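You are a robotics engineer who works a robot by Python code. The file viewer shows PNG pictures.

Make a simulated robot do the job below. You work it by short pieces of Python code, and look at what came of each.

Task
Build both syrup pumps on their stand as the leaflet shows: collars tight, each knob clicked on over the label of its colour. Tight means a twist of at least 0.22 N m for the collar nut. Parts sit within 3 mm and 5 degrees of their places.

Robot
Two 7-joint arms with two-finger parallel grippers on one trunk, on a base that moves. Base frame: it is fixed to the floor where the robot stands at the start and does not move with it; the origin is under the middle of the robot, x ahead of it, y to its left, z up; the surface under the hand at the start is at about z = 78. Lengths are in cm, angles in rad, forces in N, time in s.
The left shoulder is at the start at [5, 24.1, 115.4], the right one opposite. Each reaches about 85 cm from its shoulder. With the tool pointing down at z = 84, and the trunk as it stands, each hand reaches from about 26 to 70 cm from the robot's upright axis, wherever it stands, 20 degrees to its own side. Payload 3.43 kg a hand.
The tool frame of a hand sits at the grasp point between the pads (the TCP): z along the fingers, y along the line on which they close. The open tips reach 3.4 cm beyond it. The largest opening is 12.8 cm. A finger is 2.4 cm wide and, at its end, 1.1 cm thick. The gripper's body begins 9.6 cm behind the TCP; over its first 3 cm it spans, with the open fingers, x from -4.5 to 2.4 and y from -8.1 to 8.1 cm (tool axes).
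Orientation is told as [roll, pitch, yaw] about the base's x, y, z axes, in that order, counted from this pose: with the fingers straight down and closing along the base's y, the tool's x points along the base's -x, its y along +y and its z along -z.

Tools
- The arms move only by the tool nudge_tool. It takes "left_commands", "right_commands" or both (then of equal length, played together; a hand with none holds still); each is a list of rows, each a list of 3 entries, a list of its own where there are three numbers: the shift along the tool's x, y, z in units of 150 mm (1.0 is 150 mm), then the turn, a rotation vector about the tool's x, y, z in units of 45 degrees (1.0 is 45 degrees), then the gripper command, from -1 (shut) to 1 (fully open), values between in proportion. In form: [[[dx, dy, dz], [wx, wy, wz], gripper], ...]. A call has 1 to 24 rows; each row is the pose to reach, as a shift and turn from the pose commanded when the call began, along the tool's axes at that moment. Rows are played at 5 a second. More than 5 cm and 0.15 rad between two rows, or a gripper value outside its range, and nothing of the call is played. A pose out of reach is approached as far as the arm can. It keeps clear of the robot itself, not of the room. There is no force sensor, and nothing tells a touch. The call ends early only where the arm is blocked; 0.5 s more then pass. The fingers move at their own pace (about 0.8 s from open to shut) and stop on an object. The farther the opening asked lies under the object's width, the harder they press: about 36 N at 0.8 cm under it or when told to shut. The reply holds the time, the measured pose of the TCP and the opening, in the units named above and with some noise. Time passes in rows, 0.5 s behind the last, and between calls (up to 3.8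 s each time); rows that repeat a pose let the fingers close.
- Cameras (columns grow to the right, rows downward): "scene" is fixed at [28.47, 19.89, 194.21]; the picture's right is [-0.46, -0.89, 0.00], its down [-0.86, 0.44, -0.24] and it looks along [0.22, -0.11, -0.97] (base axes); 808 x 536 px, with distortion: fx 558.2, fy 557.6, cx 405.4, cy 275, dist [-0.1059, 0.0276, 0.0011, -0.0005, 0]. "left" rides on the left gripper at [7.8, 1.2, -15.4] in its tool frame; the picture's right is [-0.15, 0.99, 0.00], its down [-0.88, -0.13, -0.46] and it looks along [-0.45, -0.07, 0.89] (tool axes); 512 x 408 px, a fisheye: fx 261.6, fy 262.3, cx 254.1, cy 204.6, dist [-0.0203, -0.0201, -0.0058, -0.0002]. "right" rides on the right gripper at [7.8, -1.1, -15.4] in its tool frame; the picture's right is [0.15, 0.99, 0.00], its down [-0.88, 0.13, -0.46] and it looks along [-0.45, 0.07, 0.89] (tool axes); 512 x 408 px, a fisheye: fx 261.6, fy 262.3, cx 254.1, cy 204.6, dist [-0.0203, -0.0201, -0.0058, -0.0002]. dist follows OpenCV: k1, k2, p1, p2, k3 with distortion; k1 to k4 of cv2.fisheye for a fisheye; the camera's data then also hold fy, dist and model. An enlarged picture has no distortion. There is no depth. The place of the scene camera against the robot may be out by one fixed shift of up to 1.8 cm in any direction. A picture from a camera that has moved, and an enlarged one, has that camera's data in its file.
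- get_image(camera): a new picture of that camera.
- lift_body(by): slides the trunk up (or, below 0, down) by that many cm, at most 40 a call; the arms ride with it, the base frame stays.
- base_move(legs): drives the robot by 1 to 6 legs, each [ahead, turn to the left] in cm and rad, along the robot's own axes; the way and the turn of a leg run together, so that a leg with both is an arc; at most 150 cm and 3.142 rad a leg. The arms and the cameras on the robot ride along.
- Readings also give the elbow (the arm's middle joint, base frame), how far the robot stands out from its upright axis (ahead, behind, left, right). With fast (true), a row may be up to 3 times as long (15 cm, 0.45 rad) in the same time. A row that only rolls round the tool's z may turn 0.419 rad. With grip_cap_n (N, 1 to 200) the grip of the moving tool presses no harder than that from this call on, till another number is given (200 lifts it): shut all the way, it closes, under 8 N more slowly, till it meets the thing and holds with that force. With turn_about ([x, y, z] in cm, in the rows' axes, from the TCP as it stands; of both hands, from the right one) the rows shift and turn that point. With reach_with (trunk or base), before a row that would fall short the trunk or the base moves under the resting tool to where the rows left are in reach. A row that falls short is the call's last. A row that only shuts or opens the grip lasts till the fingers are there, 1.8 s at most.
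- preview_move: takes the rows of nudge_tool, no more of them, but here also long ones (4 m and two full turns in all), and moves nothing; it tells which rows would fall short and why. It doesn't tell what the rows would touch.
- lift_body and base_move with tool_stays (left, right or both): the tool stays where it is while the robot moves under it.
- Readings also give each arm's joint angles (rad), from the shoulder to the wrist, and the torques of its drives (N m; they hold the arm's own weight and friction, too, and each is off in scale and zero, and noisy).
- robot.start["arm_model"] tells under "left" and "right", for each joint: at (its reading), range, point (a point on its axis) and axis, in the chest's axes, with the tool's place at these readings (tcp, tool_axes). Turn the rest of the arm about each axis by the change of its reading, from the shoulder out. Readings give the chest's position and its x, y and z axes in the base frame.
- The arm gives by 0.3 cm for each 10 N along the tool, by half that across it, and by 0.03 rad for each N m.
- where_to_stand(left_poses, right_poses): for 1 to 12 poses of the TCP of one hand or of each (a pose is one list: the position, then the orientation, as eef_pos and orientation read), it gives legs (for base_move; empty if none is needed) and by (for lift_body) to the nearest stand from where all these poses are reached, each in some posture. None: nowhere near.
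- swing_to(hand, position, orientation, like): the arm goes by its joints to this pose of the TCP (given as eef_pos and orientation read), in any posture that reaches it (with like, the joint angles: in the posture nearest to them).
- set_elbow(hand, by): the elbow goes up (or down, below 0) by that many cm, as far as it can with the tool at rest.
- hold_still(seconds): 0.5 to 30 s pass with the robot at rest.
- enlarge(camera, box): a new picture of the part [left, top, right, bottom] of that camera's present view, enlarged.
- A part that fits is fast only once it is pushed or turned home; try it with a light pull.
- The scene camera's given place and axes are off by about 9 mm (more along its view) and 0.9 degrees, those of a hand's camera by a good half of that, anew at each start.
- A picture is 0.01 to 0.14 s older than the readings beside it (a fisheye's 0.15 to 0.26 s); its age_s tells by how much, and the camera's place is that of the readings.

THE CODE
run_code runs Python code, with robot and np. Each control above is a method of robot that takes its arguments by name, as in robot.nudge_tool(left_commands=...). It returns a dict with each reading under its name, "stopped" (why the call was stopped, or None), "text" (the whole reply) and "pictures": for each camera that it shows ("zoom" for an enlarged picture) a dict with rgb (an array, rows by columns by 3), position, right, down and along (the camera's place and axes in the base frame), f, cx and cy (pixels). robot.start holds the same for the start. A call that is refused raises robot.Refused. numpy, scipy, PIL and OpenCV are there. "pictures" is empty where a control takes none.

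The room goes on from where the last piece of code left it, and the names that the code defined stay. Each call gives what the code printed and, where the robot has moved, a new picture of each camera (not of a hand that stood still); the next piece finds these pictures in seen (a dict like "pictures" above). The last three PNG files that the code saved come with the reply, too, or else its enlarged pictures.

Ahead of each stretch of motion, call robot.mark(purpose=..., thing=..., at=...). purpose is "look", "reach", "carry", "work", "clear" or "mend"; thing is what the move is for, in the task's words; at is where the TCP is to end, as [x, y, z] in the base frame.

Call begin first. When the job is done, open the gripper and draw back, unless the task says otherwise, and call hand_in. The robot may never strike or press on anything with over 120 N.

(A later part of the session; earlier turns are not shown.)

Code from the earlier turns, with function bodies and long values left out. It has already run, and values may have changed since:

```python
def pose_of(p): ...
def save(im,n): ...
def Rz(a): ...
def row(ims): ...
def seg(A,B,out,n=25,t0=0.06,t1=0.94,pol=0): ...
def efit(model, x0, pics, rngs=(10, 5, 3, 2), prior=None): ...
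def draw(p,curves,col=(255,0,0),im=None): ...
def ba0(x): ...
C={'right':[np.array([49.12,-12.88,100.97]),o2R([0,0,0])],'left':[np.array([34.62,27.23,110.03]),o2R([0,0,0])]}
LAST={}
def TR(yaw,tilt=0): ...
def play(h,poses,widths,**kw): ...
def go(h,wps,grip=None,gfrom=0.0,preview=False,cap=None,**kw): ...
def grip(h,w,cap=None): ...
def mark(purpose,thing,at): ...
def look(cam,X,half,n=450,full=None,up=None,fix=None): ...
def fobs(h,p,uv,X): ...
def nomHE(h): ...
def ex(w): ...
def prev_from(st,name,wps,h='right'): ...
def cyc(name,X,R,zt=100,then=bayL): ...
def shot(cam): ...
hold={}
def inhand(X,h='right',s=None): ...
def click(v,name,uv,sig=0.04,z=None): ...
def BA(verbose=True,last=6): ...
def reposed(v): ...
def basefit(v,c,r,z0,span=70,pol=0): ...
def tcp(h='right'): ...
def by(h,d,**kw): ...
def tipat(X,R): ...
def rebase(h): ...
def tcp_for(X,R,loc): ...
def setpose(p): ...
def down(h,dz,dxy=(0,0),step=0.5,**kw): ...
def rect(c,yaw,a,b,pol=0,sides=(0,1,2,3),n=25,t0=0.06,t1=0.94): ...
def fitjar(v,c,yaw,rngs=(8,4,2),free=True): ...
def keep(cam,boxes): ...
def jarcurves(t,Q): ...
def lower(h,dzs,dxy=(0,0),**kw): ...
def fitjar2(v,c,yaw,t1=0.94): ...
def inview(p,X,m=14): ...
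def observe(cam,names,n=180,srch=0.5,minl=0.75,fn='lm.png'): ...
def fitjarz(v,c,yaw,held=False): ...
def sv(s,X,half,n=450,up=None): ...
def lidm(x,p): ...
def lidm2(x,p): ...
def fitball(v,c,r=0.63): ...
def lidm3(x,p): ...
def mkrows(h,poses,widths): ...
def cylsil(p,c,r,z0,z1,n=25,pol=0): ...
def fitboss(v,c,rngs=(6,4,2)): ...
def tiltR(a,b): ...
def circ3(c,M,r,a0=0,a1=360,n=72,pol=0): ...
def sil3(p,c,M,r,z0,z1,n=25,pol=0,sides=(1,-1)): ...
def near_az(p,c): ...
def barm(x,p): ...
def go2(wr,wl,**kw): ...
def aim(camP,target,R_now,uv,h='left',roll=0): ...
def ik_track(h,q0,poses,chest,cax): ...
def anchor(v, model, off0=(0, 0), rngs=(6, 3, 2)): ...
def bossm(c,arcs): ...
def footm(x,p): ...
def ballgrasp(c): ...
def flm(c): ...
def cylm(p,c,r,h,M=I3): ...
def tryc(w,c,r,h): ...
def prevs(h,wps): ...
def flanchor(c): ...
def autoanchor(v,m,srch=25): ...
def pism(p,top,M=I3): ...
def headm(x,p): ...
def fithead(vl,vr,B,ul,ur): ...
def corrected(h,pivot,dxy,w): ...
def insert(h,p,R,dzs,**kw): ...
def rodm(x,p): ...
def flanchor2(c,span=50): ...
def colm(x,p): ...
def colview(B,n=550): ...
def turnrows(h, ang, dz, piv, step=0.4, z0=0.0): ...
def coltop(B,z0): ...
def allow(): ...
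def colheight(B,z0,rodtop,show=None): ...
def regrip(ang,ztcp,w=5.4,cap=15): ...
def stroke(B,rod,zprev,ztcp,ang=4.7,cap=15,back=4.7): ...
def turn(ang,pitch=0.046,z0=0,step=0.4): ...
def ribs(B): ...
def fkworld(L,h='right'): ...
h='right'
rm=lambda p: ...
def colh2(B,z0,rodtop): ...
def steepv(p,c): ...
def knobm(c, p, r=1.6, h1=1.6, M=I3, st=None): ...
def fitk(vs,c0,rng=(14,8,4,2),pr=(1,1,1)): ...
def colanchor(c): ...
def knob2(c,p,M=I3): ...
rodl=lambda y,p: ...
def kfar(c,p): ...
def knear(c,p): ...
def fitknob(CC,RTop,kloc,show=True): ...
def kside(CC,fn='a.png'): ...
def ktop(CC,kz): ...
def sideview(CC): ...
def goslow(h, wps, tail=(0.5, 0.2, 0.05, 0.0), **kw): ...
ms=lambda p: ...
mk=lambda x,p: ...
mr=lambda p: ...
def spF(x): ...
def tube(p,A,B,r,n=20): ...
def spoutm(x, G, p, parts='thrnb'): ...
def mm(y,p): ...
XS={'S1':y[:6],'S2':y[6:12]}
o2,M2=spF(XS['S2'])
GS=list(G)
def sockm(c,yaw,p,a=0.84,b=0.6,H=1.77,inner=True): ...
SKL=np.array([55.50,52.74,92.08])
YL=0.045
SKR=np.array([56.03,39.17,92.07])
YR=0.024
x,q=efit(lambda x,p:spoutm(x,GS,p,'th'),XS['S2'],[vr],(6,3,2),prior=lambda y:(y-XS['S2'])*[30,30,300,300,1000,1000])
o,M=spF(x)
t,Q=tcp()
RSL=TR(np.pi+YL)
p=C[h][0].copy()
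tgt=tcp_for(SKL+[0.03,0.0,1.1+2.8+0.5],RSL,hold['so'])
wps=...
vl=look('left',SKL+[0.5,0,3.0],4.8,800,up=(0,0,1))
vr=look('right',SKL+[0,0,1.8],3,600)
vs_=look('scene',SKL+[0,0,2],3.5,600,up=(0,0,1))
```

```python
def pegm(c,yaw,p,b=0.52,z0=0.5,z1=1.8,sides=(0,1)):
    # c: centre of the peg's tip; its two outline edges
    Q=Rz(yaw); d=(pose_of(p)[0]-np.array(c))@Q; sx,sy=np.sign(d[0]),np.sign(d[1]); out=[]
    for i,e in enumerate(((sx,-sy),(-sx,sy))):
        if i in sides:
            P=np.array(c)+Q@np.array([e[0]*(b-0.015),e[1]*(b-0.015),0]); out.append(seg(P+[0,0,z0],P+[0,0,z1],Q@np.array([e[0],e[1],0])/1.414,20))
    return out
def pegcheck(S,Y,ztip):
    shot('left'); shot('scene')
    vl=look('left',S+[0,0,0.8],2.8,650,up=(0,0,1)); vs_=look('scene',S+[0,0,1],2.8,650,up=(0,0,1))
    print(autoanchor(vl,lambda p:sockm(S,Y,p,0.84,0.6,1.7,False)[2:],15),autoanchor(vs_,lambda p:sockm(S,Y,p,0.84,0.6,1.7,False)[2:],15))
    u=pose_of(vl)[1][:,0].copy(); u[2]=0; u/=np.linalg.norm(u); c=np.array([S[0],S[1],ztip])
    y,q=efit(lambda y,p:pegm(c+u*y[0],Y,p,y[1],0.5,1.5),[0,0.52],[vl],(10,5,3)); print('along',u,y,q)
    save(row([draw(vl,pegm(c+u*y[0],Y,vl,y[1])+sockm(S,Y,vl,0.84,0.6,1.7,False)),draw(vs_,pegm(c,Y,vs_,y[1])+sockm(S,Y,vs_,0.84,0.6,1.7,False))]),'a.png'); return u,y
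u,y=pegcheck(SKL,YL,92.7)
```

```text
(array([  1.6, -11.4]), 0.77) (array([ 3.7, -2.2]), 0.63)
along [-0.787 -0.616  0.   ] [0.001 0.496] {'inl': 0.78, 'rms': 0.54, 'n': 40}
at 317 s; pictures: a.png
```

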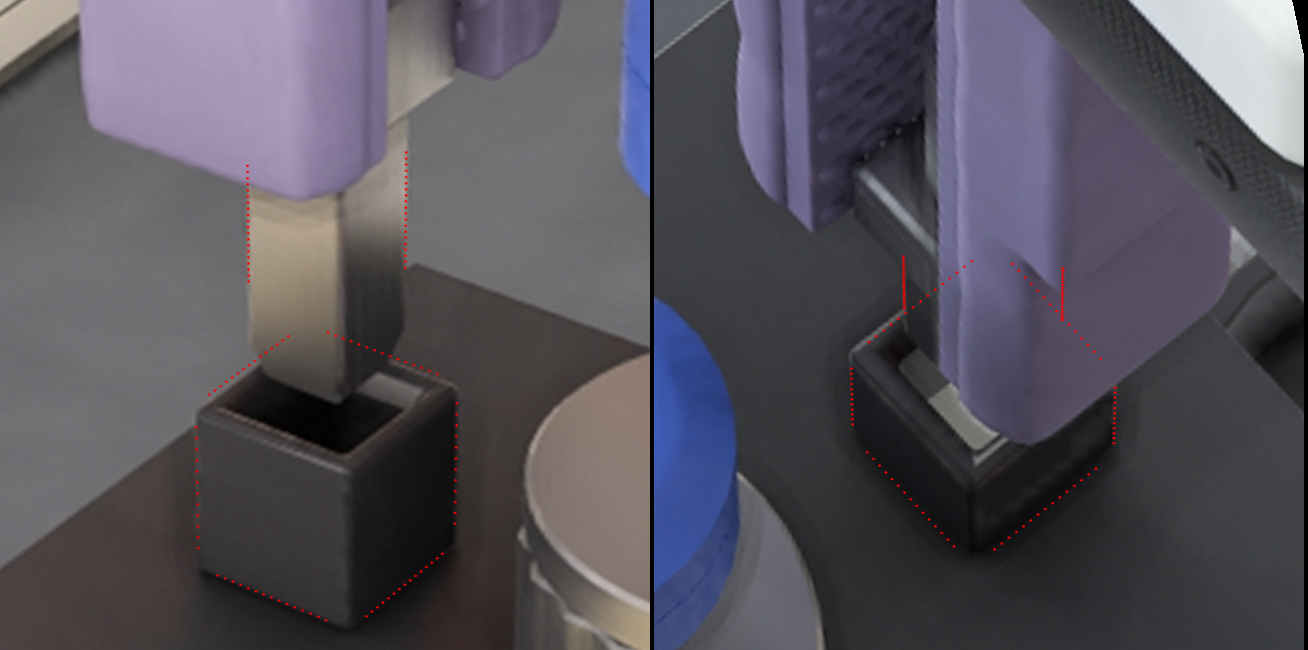

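```python
mark('work','spout',C[h][0]-[0,0,3.3])
lower(h,[0.4,0.75,1.1,1.6,2.1,2.5,2.7])
def spside(S):
    shot('left'); vl=look('left',S+[0,0,0.8],2.8,650,up=(0,0,1)); return vl['rgb']
save(spside(SKL),'a.png')
```

```text
t 318.9 right [55.6  52.79 96.07] err [ 0.01  0.05 -0.19] [-0.002 -0.     0.001] w 1.46 stop None 
  q [1.649, -0.154, -1.573, 0.881, 1.641, -1.611, -1.808] tau [14.37, 0.8, 6.01, 0.44, -0.05, 0.16, 0.07] elb [47.81, 23.84, 118.54] chest z 115.94
at 319 s; pictures: scene, right, a.png
```

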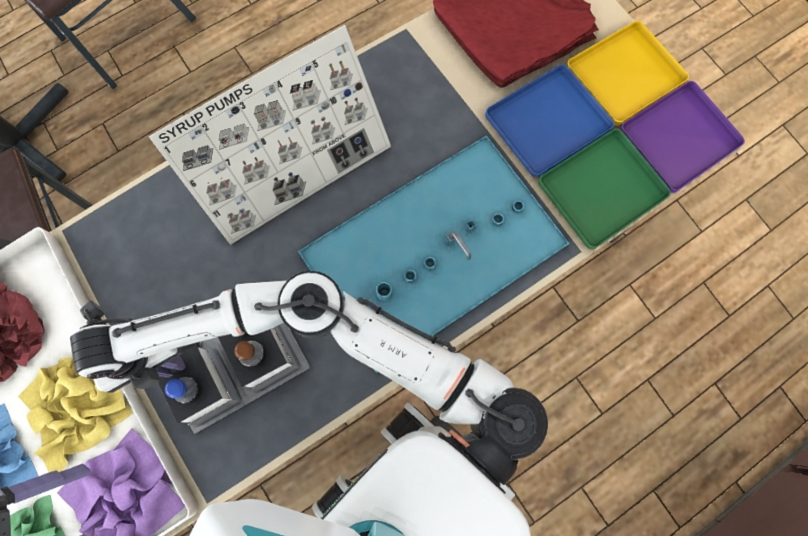

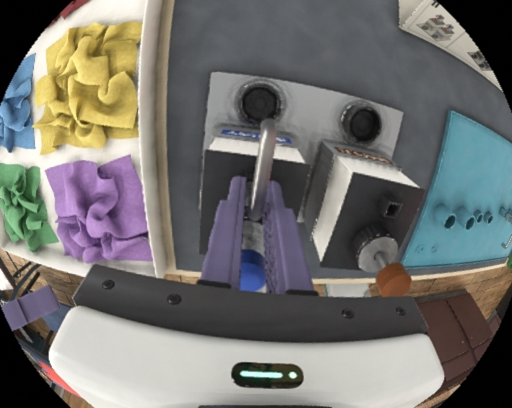

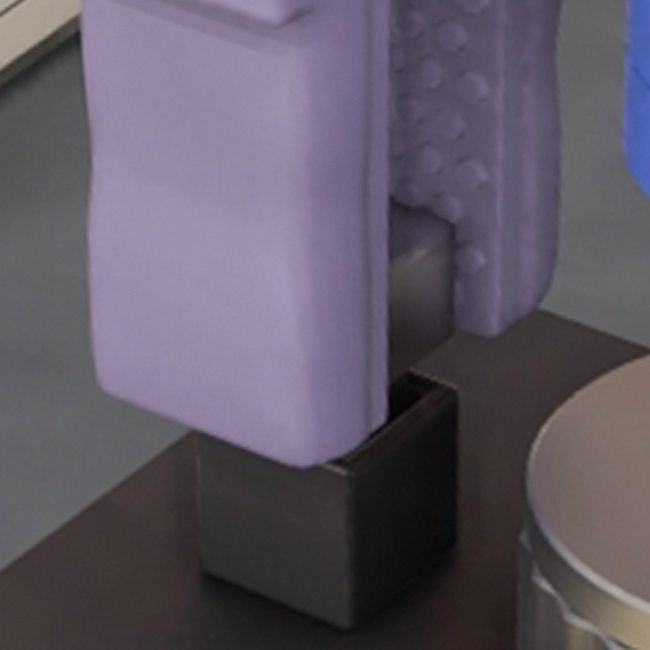

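```python
lower(h,[0.3,0.6,0.9,1.1,1.15])
save(spside(SKL),'a.png')
```

```text
t 320.1 right [55.49 52.75 95.82] err [-0.1   0.01  0.71] [0.002 0.    0.001] w 1.46 stop None 
  q [1.641, -0.154, -1.573, 0.881, 1.634, -1.606, -1.808] tau [7.08, -0.35, 1.8, 0.25, -0.34, 0.39, -0.01] elb [47.66, 23.83, 118.3] chest z 116.0
at 320 s; pictures: scene, right, a.png
```

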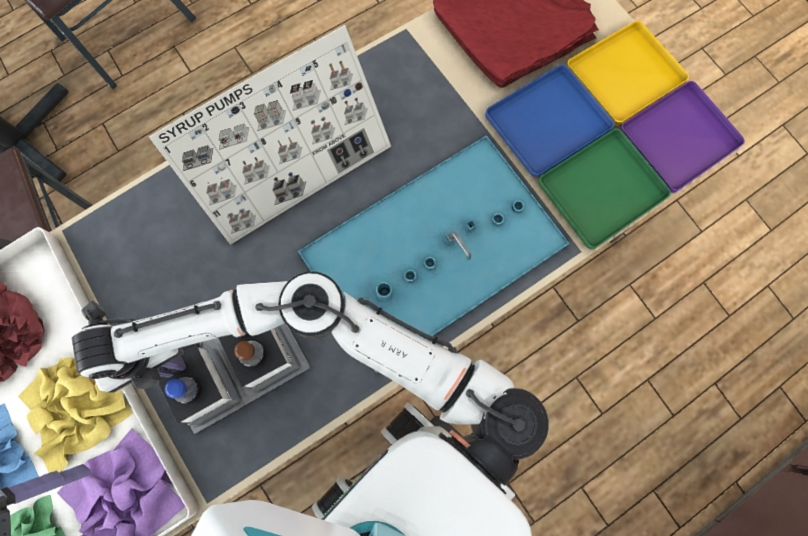

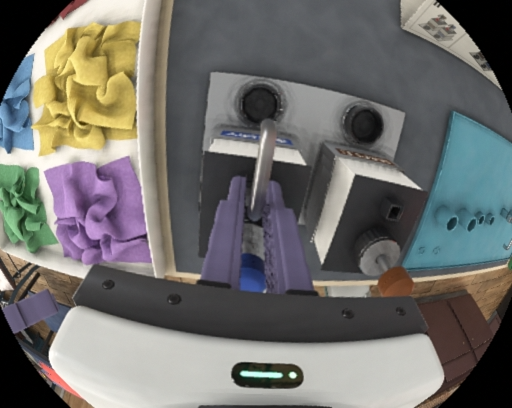

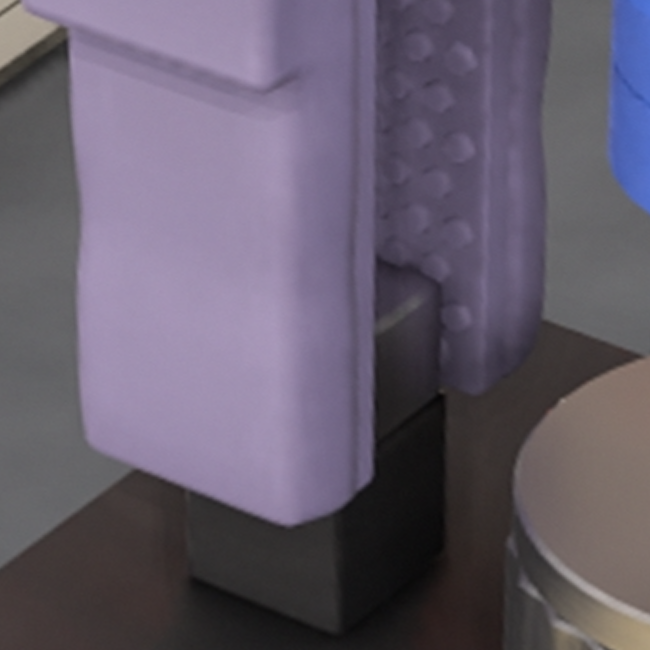

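```python
shot('left'); wa=look('left',SKL+[-2,0,-1.5],7.5,700,up=(0,0,1))
lower(h,[-0.4,-0.75,-0.95,-1.0,-1.0])
a=spside(SKL); wb=look('left',SKL+[-2,0,-1.5],7.5,700,up=(0,0,1))
save(a,'a.png'); save(row([wa['rgb'],wb['rgb']]),'b.png')
```

```text
t 321.2 right [55.5  52.78 96.01] err [-0.09  0.04 -0.1 ] [-0.002 -0.     0.001] w 1.46 stop None 
  q [1.644, -0.154, -1.567, 0.883, 1.632, -1.613, -1.806] tau [14.14, 0.32, 6.48, 0.29, -0.12, 0.07, 0.03] elb [47.87, 24.14, 117.98] chest z 115.98
at 321 s; pictures: scene, a.png, b.png
```

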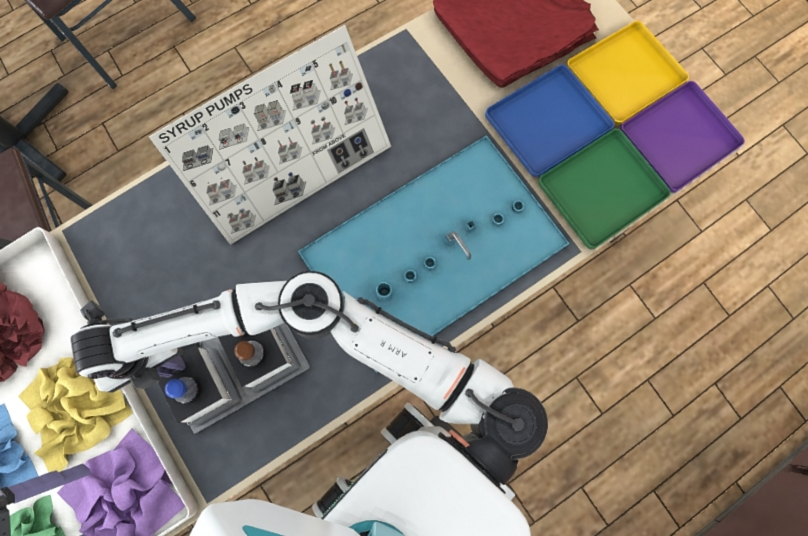

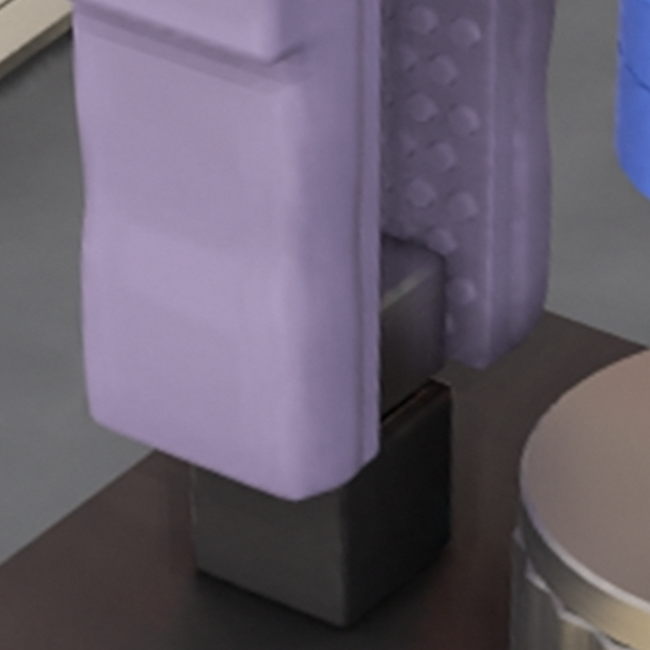

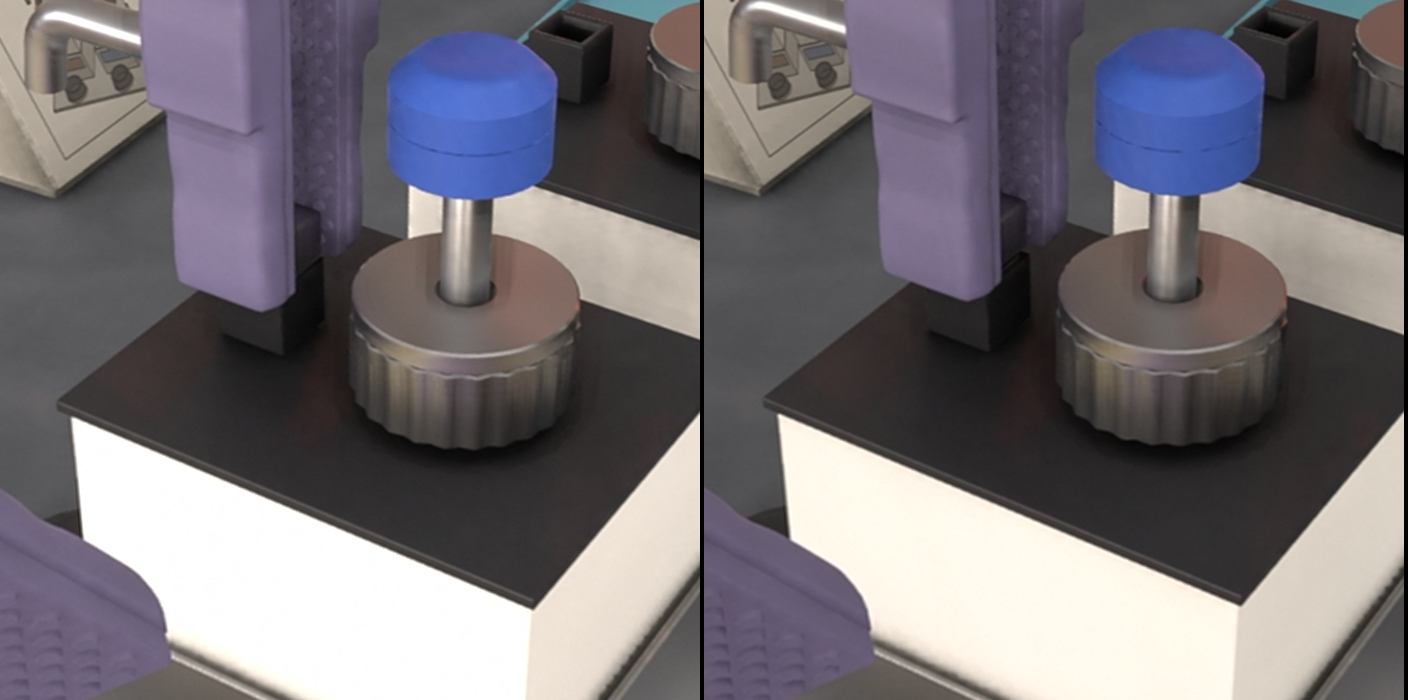

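```python
p,R=C[h]; print(p)
zs=[96.9,97.9,98.6,98.7,98.2,97.4,96.6,96.0,95.5,95.0,94.6,94.45,94.45]
mark('work','spout',[p[0],p[1],95.8])
play(h,[(np.array([p[0],p[1],z]),R,0) for z in zs],[0]*len(zs))
a=spside(SKL)
zs=[95.0,95.6,96.0,96.2,96.25,96.25]
play(h,[(np.array([p[0],p[1],z]),R,0) for z in zs],[0]*len(zs))
b=spside(SKL); save(row([a,b]),'a.png')
```

```text
[55.59  52.743 96.11 ]
t 323.9 right [55.52 52.73 95.78] err [-0.07 -0.01  1.33] [ 0.006 -0.004 -0.001] w 1.46 stop None 
  q [1.649, -0.152, -1.585, 0.883, 1.646, -1.595, -1.808] tau [2.09, -0.29, -1.24, 1.41, 0.15, 0.1, 0.09] elb [48.11, 23.68, 118.22] chest z 115.93
t 325.2 right [55.49 52.77 96.1 ] err [-0.1   0.03 -0.15] [-0.001  0.002 -0.   ] w 1.46 stop None 
  q [1.655, -0.155, -1.576, 0.878, 1.648, -1.611, -1.81] tau [14.68, 0.2, 5.88, 0.39, -0.11, -0.04, -0.01] elb [47.87, 23.72, 118.24] chest z 115.8
at 325 s; pictures: scene, a.png
```

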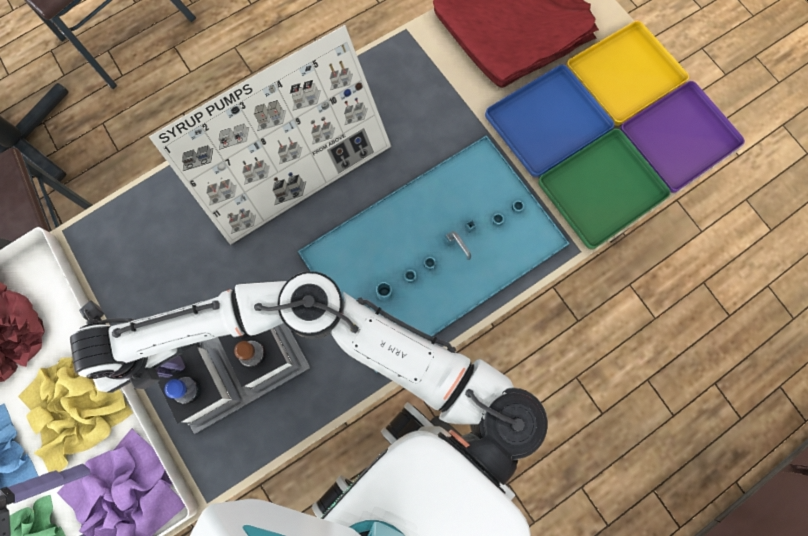

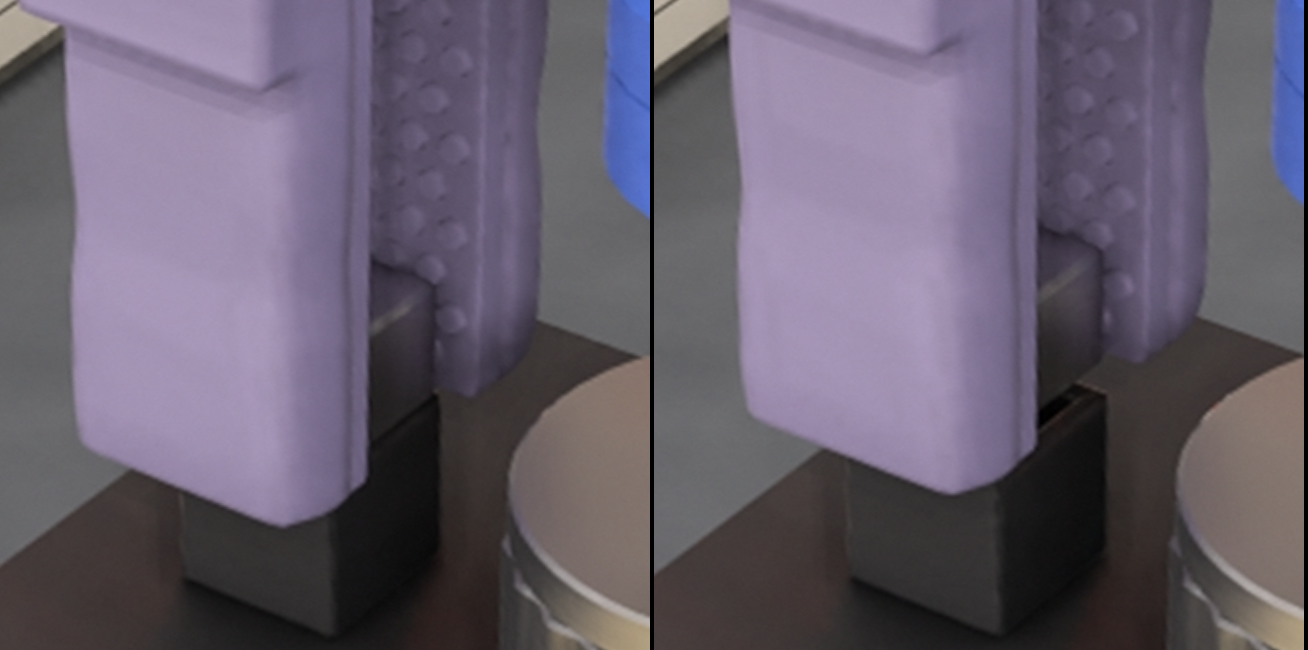

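```python
o1,M1=spF(XS['S1']); RS1=TR(np.pi+0.108,-0.069); print(RS1[:,2],M1[:,2])
g1=o1+M1@[0,0,2.45]+[-0.0,0.0,0.03]
p=C[h][0].copy(); p[2]=95.75
wps=[(p+[0,0,8],None),((58,36,104.5),None),((57.5,4,98),TR(np.pi+0.1,-0.05)),(g1+M1[:,2]*8,RS1),(g1,RS1)]
print(prevs(h,wps))
lower(h,[0.3,0.5])
mark('clear','spout',p+[0,0,8])
grip(h,3.0)
mark('reach','spout',g1)
go(h,wps,rad=3.0,endv=0.6)
shot('right'); shot('scene'); shot('left')
ims=observe('right',['h1','h2','r1','r2','sh1','sh2'],fn=None); BA(last=1)
vr=look('right',o1+[-1,0,1],4.0,700); vl=look('left',SKL+[2.5,0,2.0],5.0,800,up=(0,0,1)); print(inhand(o1))
xs=[*(SKL+[0,0,1.1]),YL,0,0]
save(row([draw(vr,spoutm(XS['S1'],GS,vr,'th')),draw(vl,spoutm(xs,GS,vl,'thr'))]),'a.png')
```

```text
[ 0.069  0.007 -0.998] [-0.068 -0.01   0.998]
every row is in reach
t 325.8 right [55.47 52.79 95.75] err [-0.12  0.05  0.  ] [ 0.001  0.    -0.   ] w 1.46 stop None 
  q [1.648, -0.155, -1.578, 0.88, 1.642, -1.606, -1.808] tau [12.08, 0.54, 5.4, 0.51, -0.21, 0.16, 0.05] elb [47.95, 23.86, 118.36] chest z 115.81
t 326.4 right [55.44 52.75 95.68] err [-0.15  0.01 -0.07] [ 0.001  0.    -0.   ] w 2.97 stop None 
  q [1.648, -0.154, -1.578, 0.885, 1.641, -1.604, -1.806] tau [13.92, 0.16, 6.11, 0.64, -0.12, 0.1, 0.04] elb [47.85, 24.01, 118.05] chest z 115.8
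t 330.7 right [56.49 -6.23 84.75] err [ 0.07  0.06 -0.04] [-0.002 -0.     0.   ] w 2.97 stop None 
  q [1.511, 1.684, -1.766, 1.986, 1.433, -1.278, -2.587] tau [3.87, 0.78, 7.54, 1.17, -0.11, 0.18, 0.0] elb [30.44, -22.55, 115.41] chest z 115.78
HE l [ 0.493 -0.202 -0.315 -0.006  0.006  0.002] r [ 1.054 -0.155 -0.442 -0.006 -0.001 -0.001] sd [0.018 0.014 0.043] fing [1.171 3.4   0.066]
off {('left', 1): [0.042, -0.068, -0.036, 0.0], ('right', 1): [-0.008, -0.023, -0.017, 0.001]}
  191 right true-read [-0.016  0.005  0.046  0.001  0.     0.001] true-cmd [0.05 0.06 0.01]
worst [(101, 'col2', 0.04), (13, 'cup3', 0.04), (6, 'oRFR', 0.08), (101, 'col1', 0.04), (5, 'barB', 0.04), (13, 'oRFR', 0.08)] median 0.015
[-0.063  0.051  2.485]
at 331 s; pictures: scene, right, a.png
```

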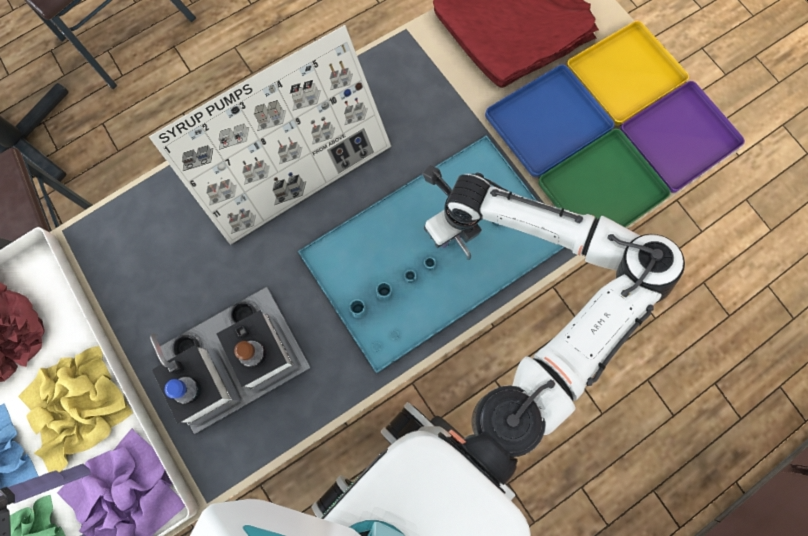

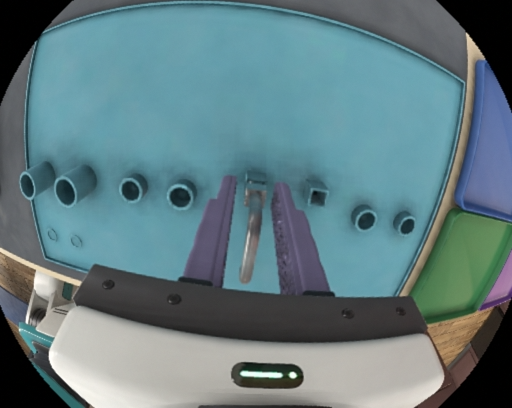

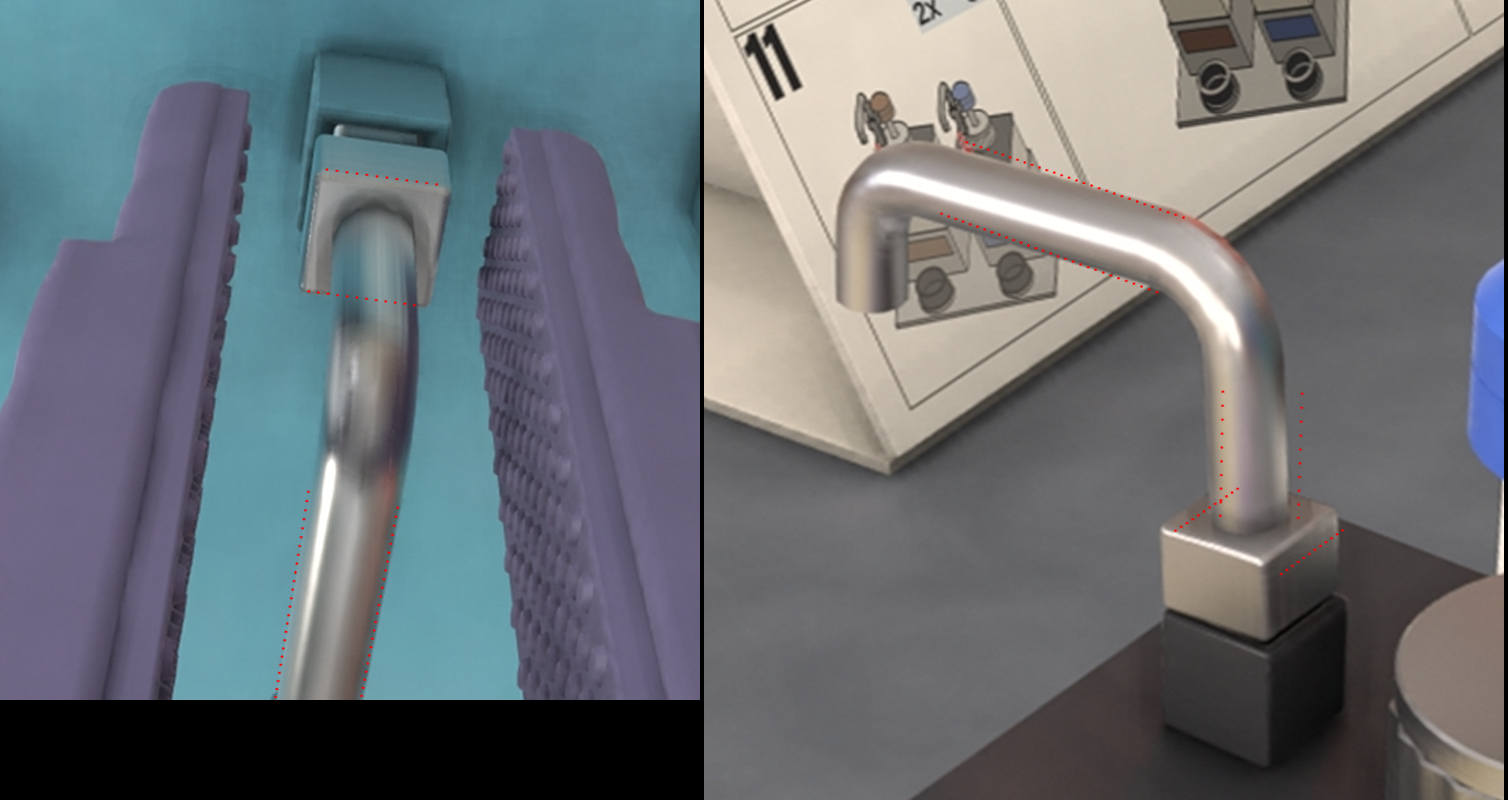

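```python
def spfinal(S,Y,fn='a.png'):
    shot('left'); shot('scene')
    vl=look('left',S+[2.5,0,2.0],5.0,800,up=(0,0,1)); vs_=look('scene',S+[2.5,0,2.5],5.0,800,up=(0,0,1))
    for v in (vl,vs_): print(autoanchor(v,lambda p:sockm(S,Y,p,0.84,0.6,1.7,False)[2:],15))
    x0=np.array([*(S+[0.06,0,1.12]),Y,0.04,0])
    x,q=efit(lambda x,p:spoutm(x,GS,p,'thrb'),x0,[vl,vs_],(10,6,3,2)); print('offset',(x[:3]-S-[0,0,1.1]).round(2),'yaw,pitch,roll deg',np.degrees(x[3:]-[Y,0,0]).round(1),q)
    save(row([draw(v,spoutm(x,GS,v,'thrb')) for v in (vl,vs_)]),fn); return x
xl_=spfinal(SKL,YL)
grip(h,0,cap=36)
shot('right'); ims=observe('right',['h1','h2','r1','r2','sh1','sh2'],fn=None); BA(last=1)
vr=look('right',o1+[-0.3,0,0.5],2.5,600); print(inhand(o1))
save(draw(vr,spoutm(XS['S1'],GS,vr,'th')),'b.png')
```

```text
(array([-1.2, -5.4]), 0.88)
(array([-2.7, -0.1]), 0.57)
offset [0.14 0.03 0.09] yaw,pitch,roll deg [ 1.2  2.8 -0.2] {'inl': 0.5, 'rms': 0.45, 'n': 248}
t 331.4 right [56.5  -6.25 84.74] err [ 0.08  0.04 -0.05] [-0.002 -0.     0.   ] w 1.45 stop None 
  q [1.511, 1.686, -1.766, 1.986, 1.433, -1.278, -2.587] tau [4.13, 0.36, 7.45, 1.19, -0.11, 0.14, 0.06] elb [30.44, -22.55, 115.41] chest z 115.78
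HE l [ 0.492 -0.199 -0.316 -0.006  0.005  0.002] r [ 1.055 -0.156 -0.446 -0.006 -0.001 -0.001] sd [0.018 0.014 0.043] fing [1.171 3.401 0.068]
off {('left', 1): [0.042, -0.065, -0.038, 0.0], ('right', 1): [-0.007, -0.021, -0.018, 0.001]}
  196 right true-read [-0.027  0.009  0.009  0.001 -0.     0.001] true-cmd [ 0.05  0.05 -0.04]
worst [(101, 'col2', 0.04), (13, 'cup3', 0.04), (6, 'oRFR', 0.08), (101, 'col1', 0.04), (5, 'barB', 0.04), (13, 'oRFR', 0.08)] median 0.015
[-0.058  0.034  2.439]
at 331 s; pictures: scene, right, a.png, b.png
```

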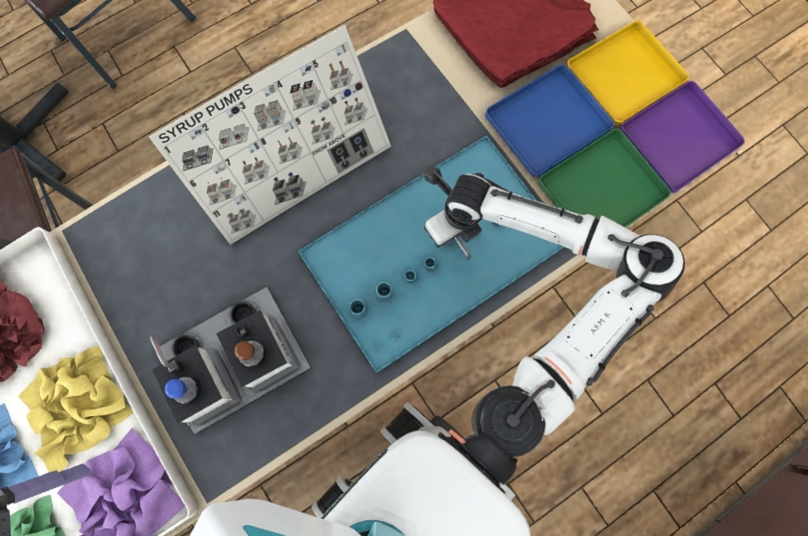

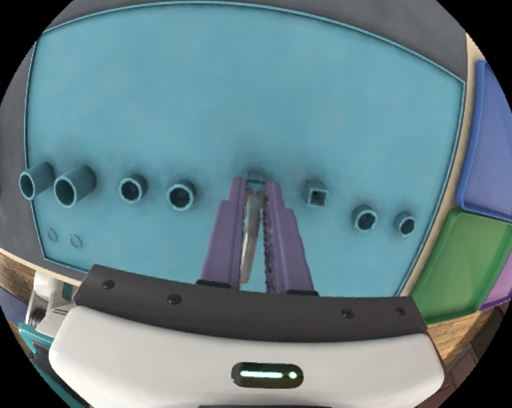

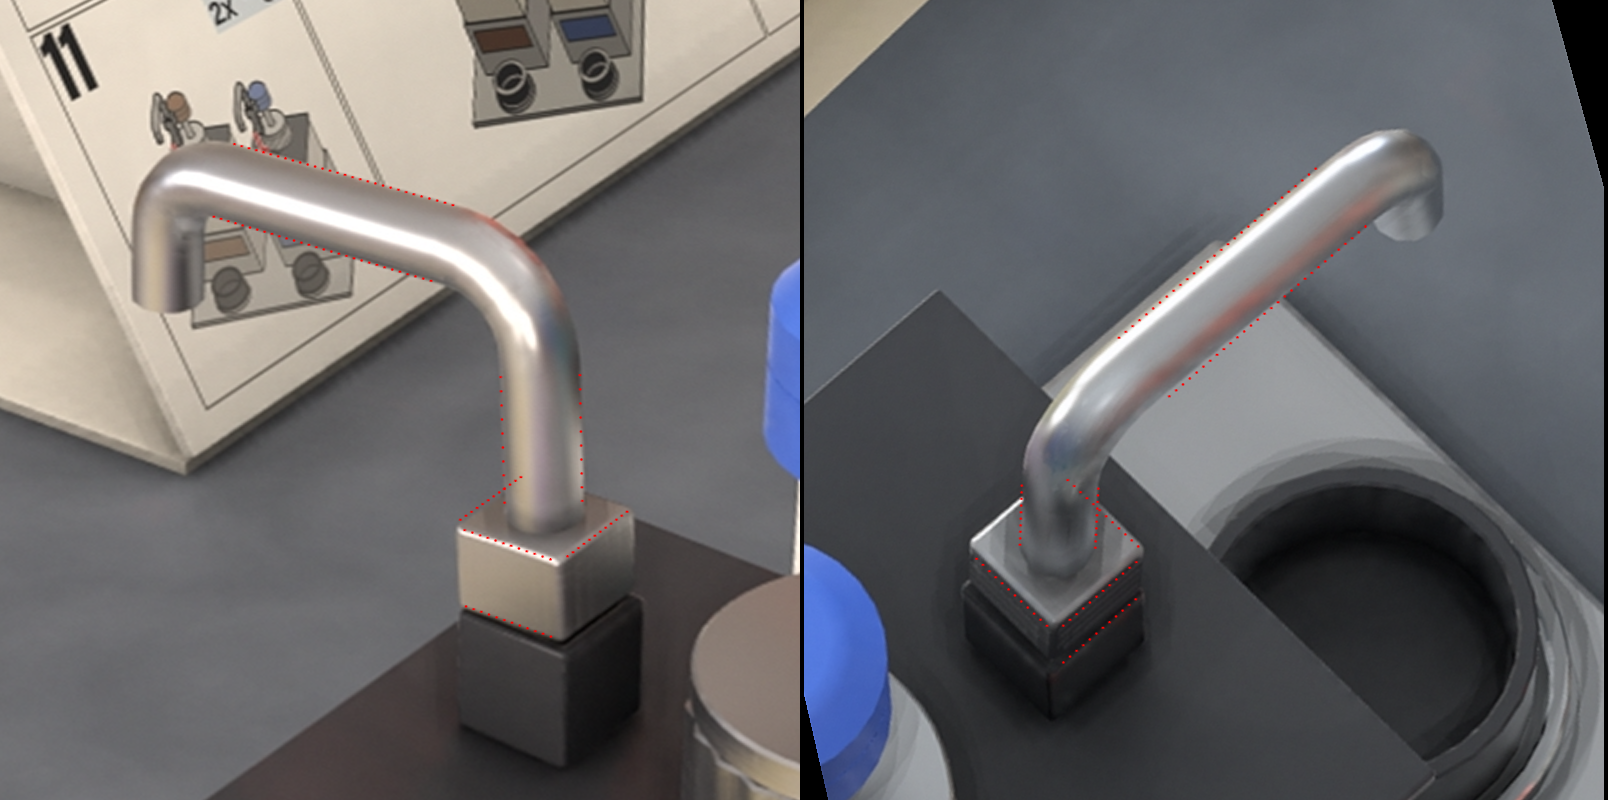

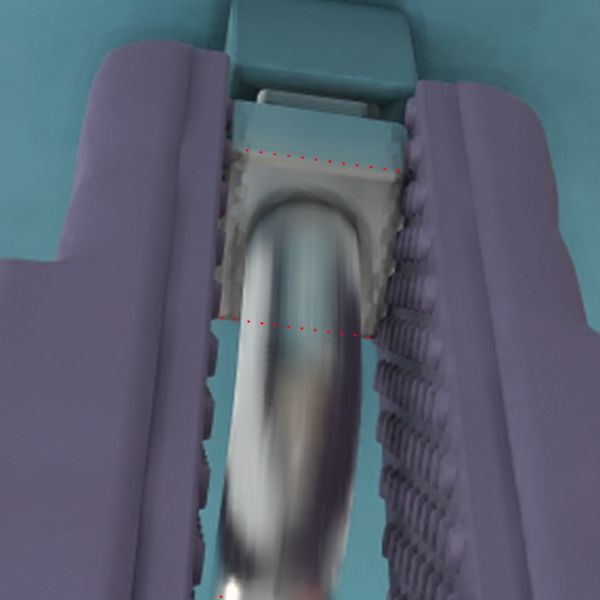

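```python
hold['so']=np.array([-0.06,0.0,2.46]); RSR=TR(YR); p=C[h][0].copy()
tgt=tcp_for(SKR+[0.04,-0.02,1.1+2.7+0.6],RSR,hold['so']); print(tgt)
wps=[(p+M1[:,2]*4.5,None),(p+[-0.3,1.5,11],TR(2.6,-0.03)),((57.5,12,102.5),TR(1.5)),((57.3,29,104.5),TR(0.45)),(tgt+[0.2,0,4.5],RSR),(tgt,RSR)]
print(prevs(h,wps[:4]))
mark('carry','spout',tgt-[0,0,3.3])
goslow(h,wps,rad=3.0,w=0.148,startv=0.8)
shot('right'); vr=look('right',SKR+[0,0,1.2],2.5,650)
u,y=pegcheck(SKR,YR,92.7)
save(draw(vr,sockm(SKR,YR,vr,0.84,0.6,1.7)),'b.png')
```

```text
[56.01  39.149 98.93 ]
every row is in reach
t 336.8 right [ 56.38  37.63 103.52] err [ 0.01 -0.04 -0.06] [ 0.001 -0.004  0.006] w 1.45 stop None 
  q [1.829, 0.367, -1.574, 1.497, 1.801, -1.677, 1.393] tau [12.69, 0.59, 8.47, -0.45, -0.04, 0.07, -0.02] elb [51.49, 8.21, 123.24] chest z 115.78
t 338.2 right [55.87 39.11 98.84] err [-0.14 -0.04 -0.09] [ 0.    -0.002  0.005] w 1.45 stop None 
  q [1.754, 0.337, -1.611, 1.508, 1.738, -1.602, 1.485] tau [13.07, 0.17, 8.04, -0.43, -0.11, 0.07, 0.04] elb [52.08, 9.41, 121.01] chest z 115.78
(array([  3.1, -15.7]), 0.78) (array([2.8, 6. ]), 0.84)
along [-0.878 -0.478  0.   ] [0.056 0.495] {'inl': 0.74, 'rms': 0.51, 'n': 39}
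at 338 s; pictures: scene, right, a.png, b.png
```

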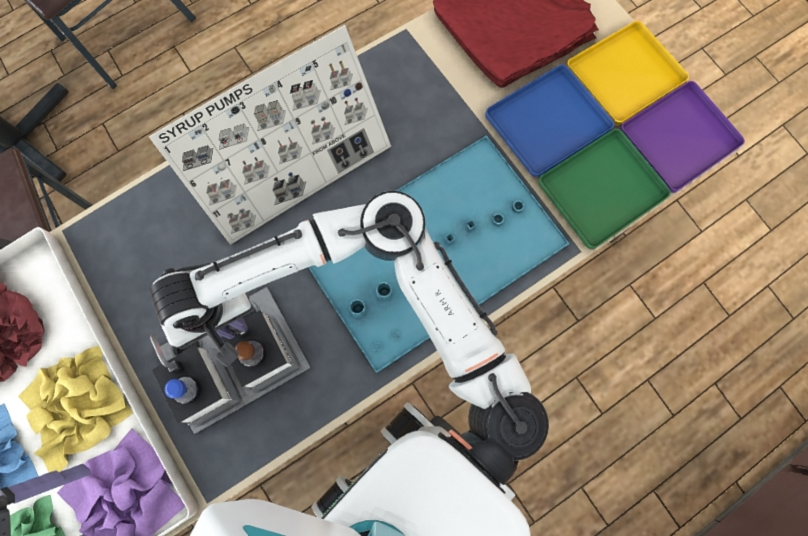

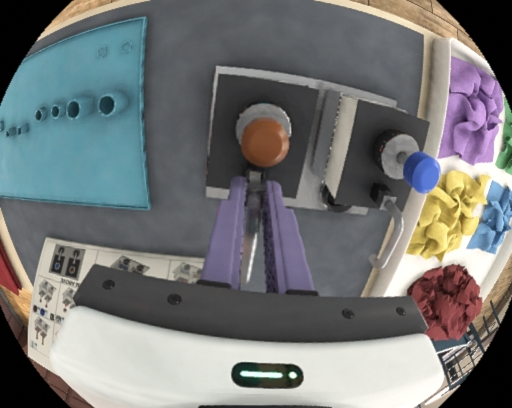

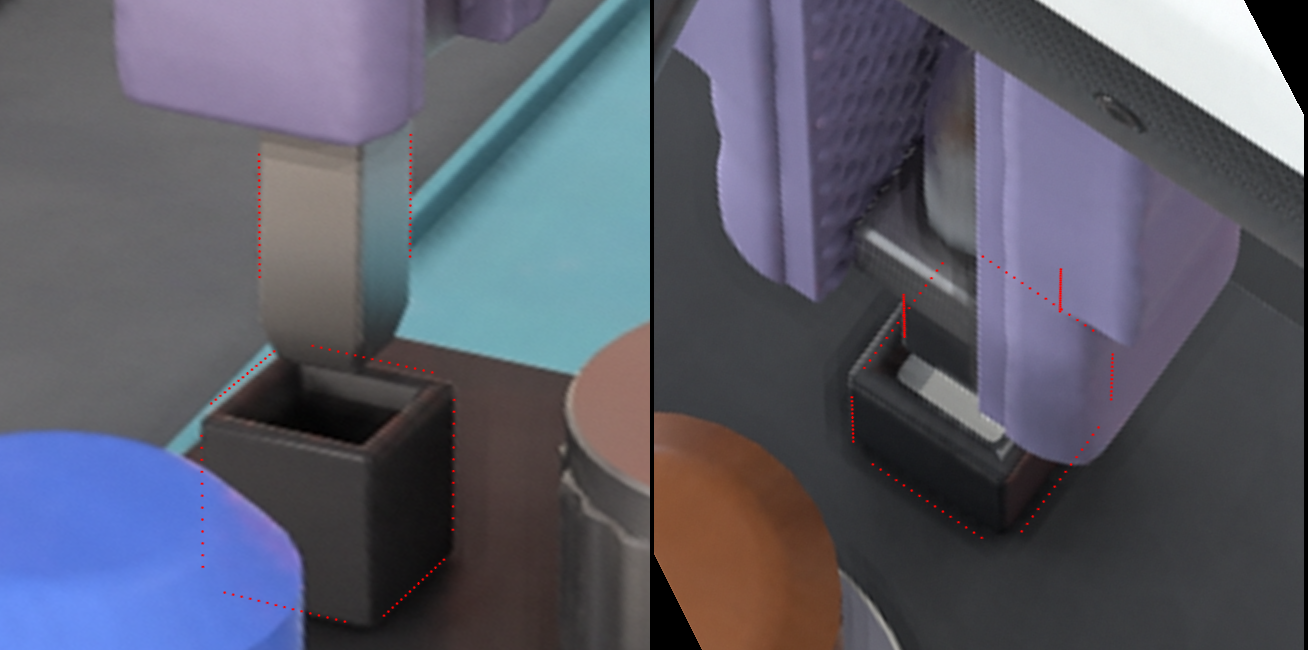

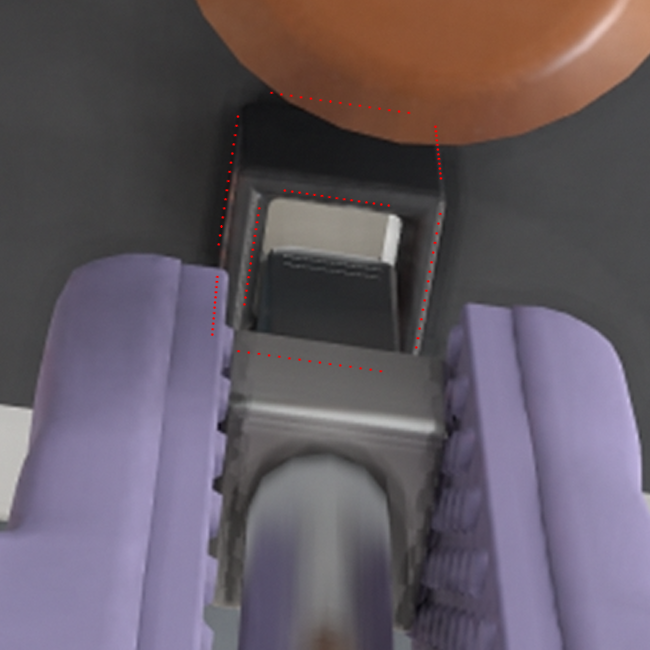

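```python
mark('work','spout',C[h][0]+[0.04,0.04,-3.25])
lower(h,[0.4,0.75,1.1,1.6,2.1,2.5],dxy=(0.04,0.04))
if LAST['right_eef_pos'][2]-C[h][0][2]<0.25:
    lower(h,[0.35,0.65,0.9,1.0])
print(C[h][0]); save(spside(SKR),'a.png')
```

```text
t 339.8 right [56.02 39.19 96.28] err [-0.03  0.   -0.15] [ 0.    -0.002  0.005] w 1.45 stop None 
  q [1.737, 0.335, -1.658, 1.517, 1.724, -1.548, 1.487] tau [12.88, 0.73, 8.1, -0.19, -0.13, 0.09, 0.07] elb [52.34, 9.47, 119.92] chest z 115.52
t 340.8 right [56.07 39.26 95.74] err [0.02 0.07 0.31] [ 0.    -0.002  0.005] w 1.45 stop None 
  q [1.724, 0.337, -1.662, 1.518, 1.716, -1.539, 1.489] tau [10.47, -0.79, 6.22, -0.57, -0.08, 0.22, 0.07] elb [52.15, 9.25, 120.18] chest z 115.53
[56.05  39.189 95.43 ]
at 341 s; pictures: scene, right, a.png
```

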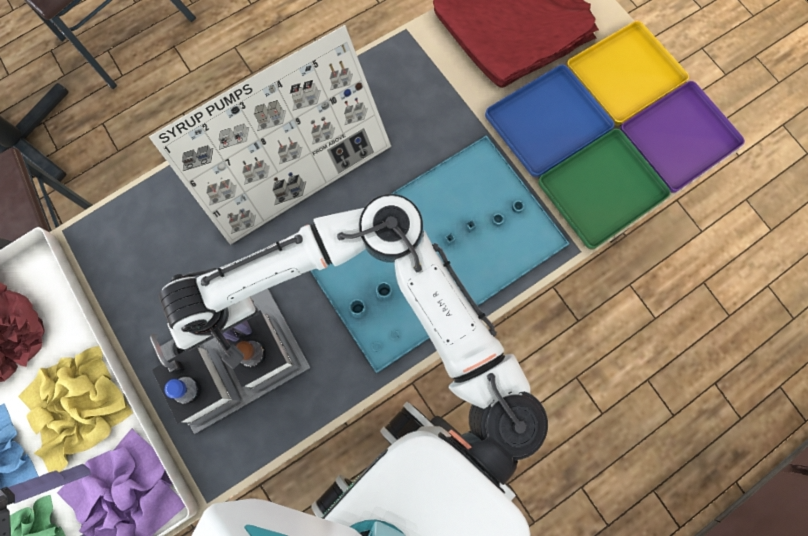

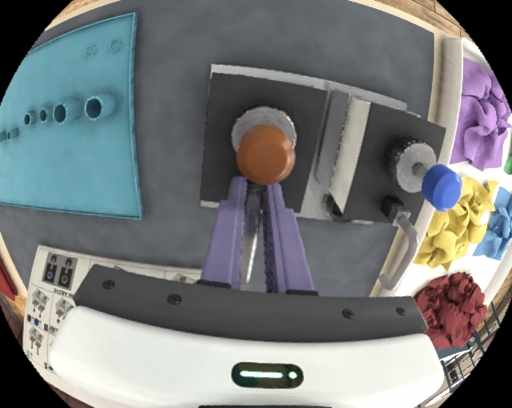

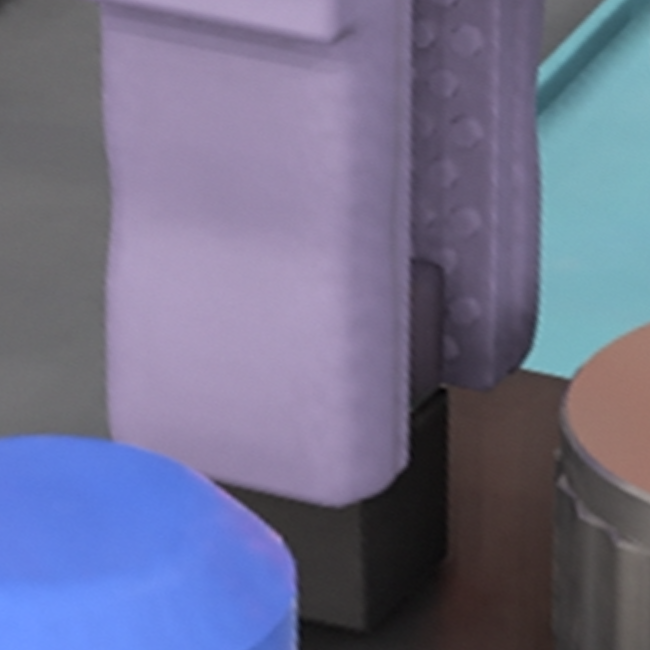

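```python
p=C[h][0].copy()
mark('clear','spout',[52,14,106])
play(h,[(p+[0,0,0.25],C[h][1],0),(p+[0,0,0.3],C[h][1],0)],[3.0,3.0])
go(h,[(p+[0,0,9.5],None),((52,14,106),None)],grip=12.8,gfrom=1.15,rad=2.5,endv=0.6)
xr_=spfinal(SKR,YR,'a.png')
shot('right')
v1=look('scene',np.array([54,46,88]),15,900); v2=look('right',np.array([54,43,89]),14,900,up=(0,0,1))
save(row([v1['rgb'],v2['rgb']]),'b.png')
```

```text
t 341.6 right [55.88 39.2  95.72] err [-0.17  0.01 -0.01] [ 0.    -0.002  0.005] w 2.99 stop None 
  q [1.724, 0.337, -1.662, 1.522, 1.714, -1.538, 1.491] tau [13.48, 0.64, 8.11, 0.01, -0.14, 0.04, 0.02] elb [52.15, 9.25, 120.18] chest z 115.51
t 344.2 right [ 51.91  13.9  106.01] err [-0.09 -0.1   0.01] [-0.001 -0.001  0.005] w 12.78 stop None 
  q [1.943, 1.133, -1.51, 2.093, 1.915, -1.833, 1.323] tau [7.83, -2.55, 6.86, -0.92, -0.1, -0.13, 0.14] elb [43.75, -13.71, 121.4] chest z 115.68
(array([-0. , -8.9]), 0.86)
(array([0.1, 4.4]), 0.6)
offset [0.11 0.09 0.09] yaw,pitch,roll deg [0.  3.7 0.6] {'inl': 0.64, 'rms': 0.44, 'n': 229}
at 344 s; pictures: scene, right, a.png, b.png
```

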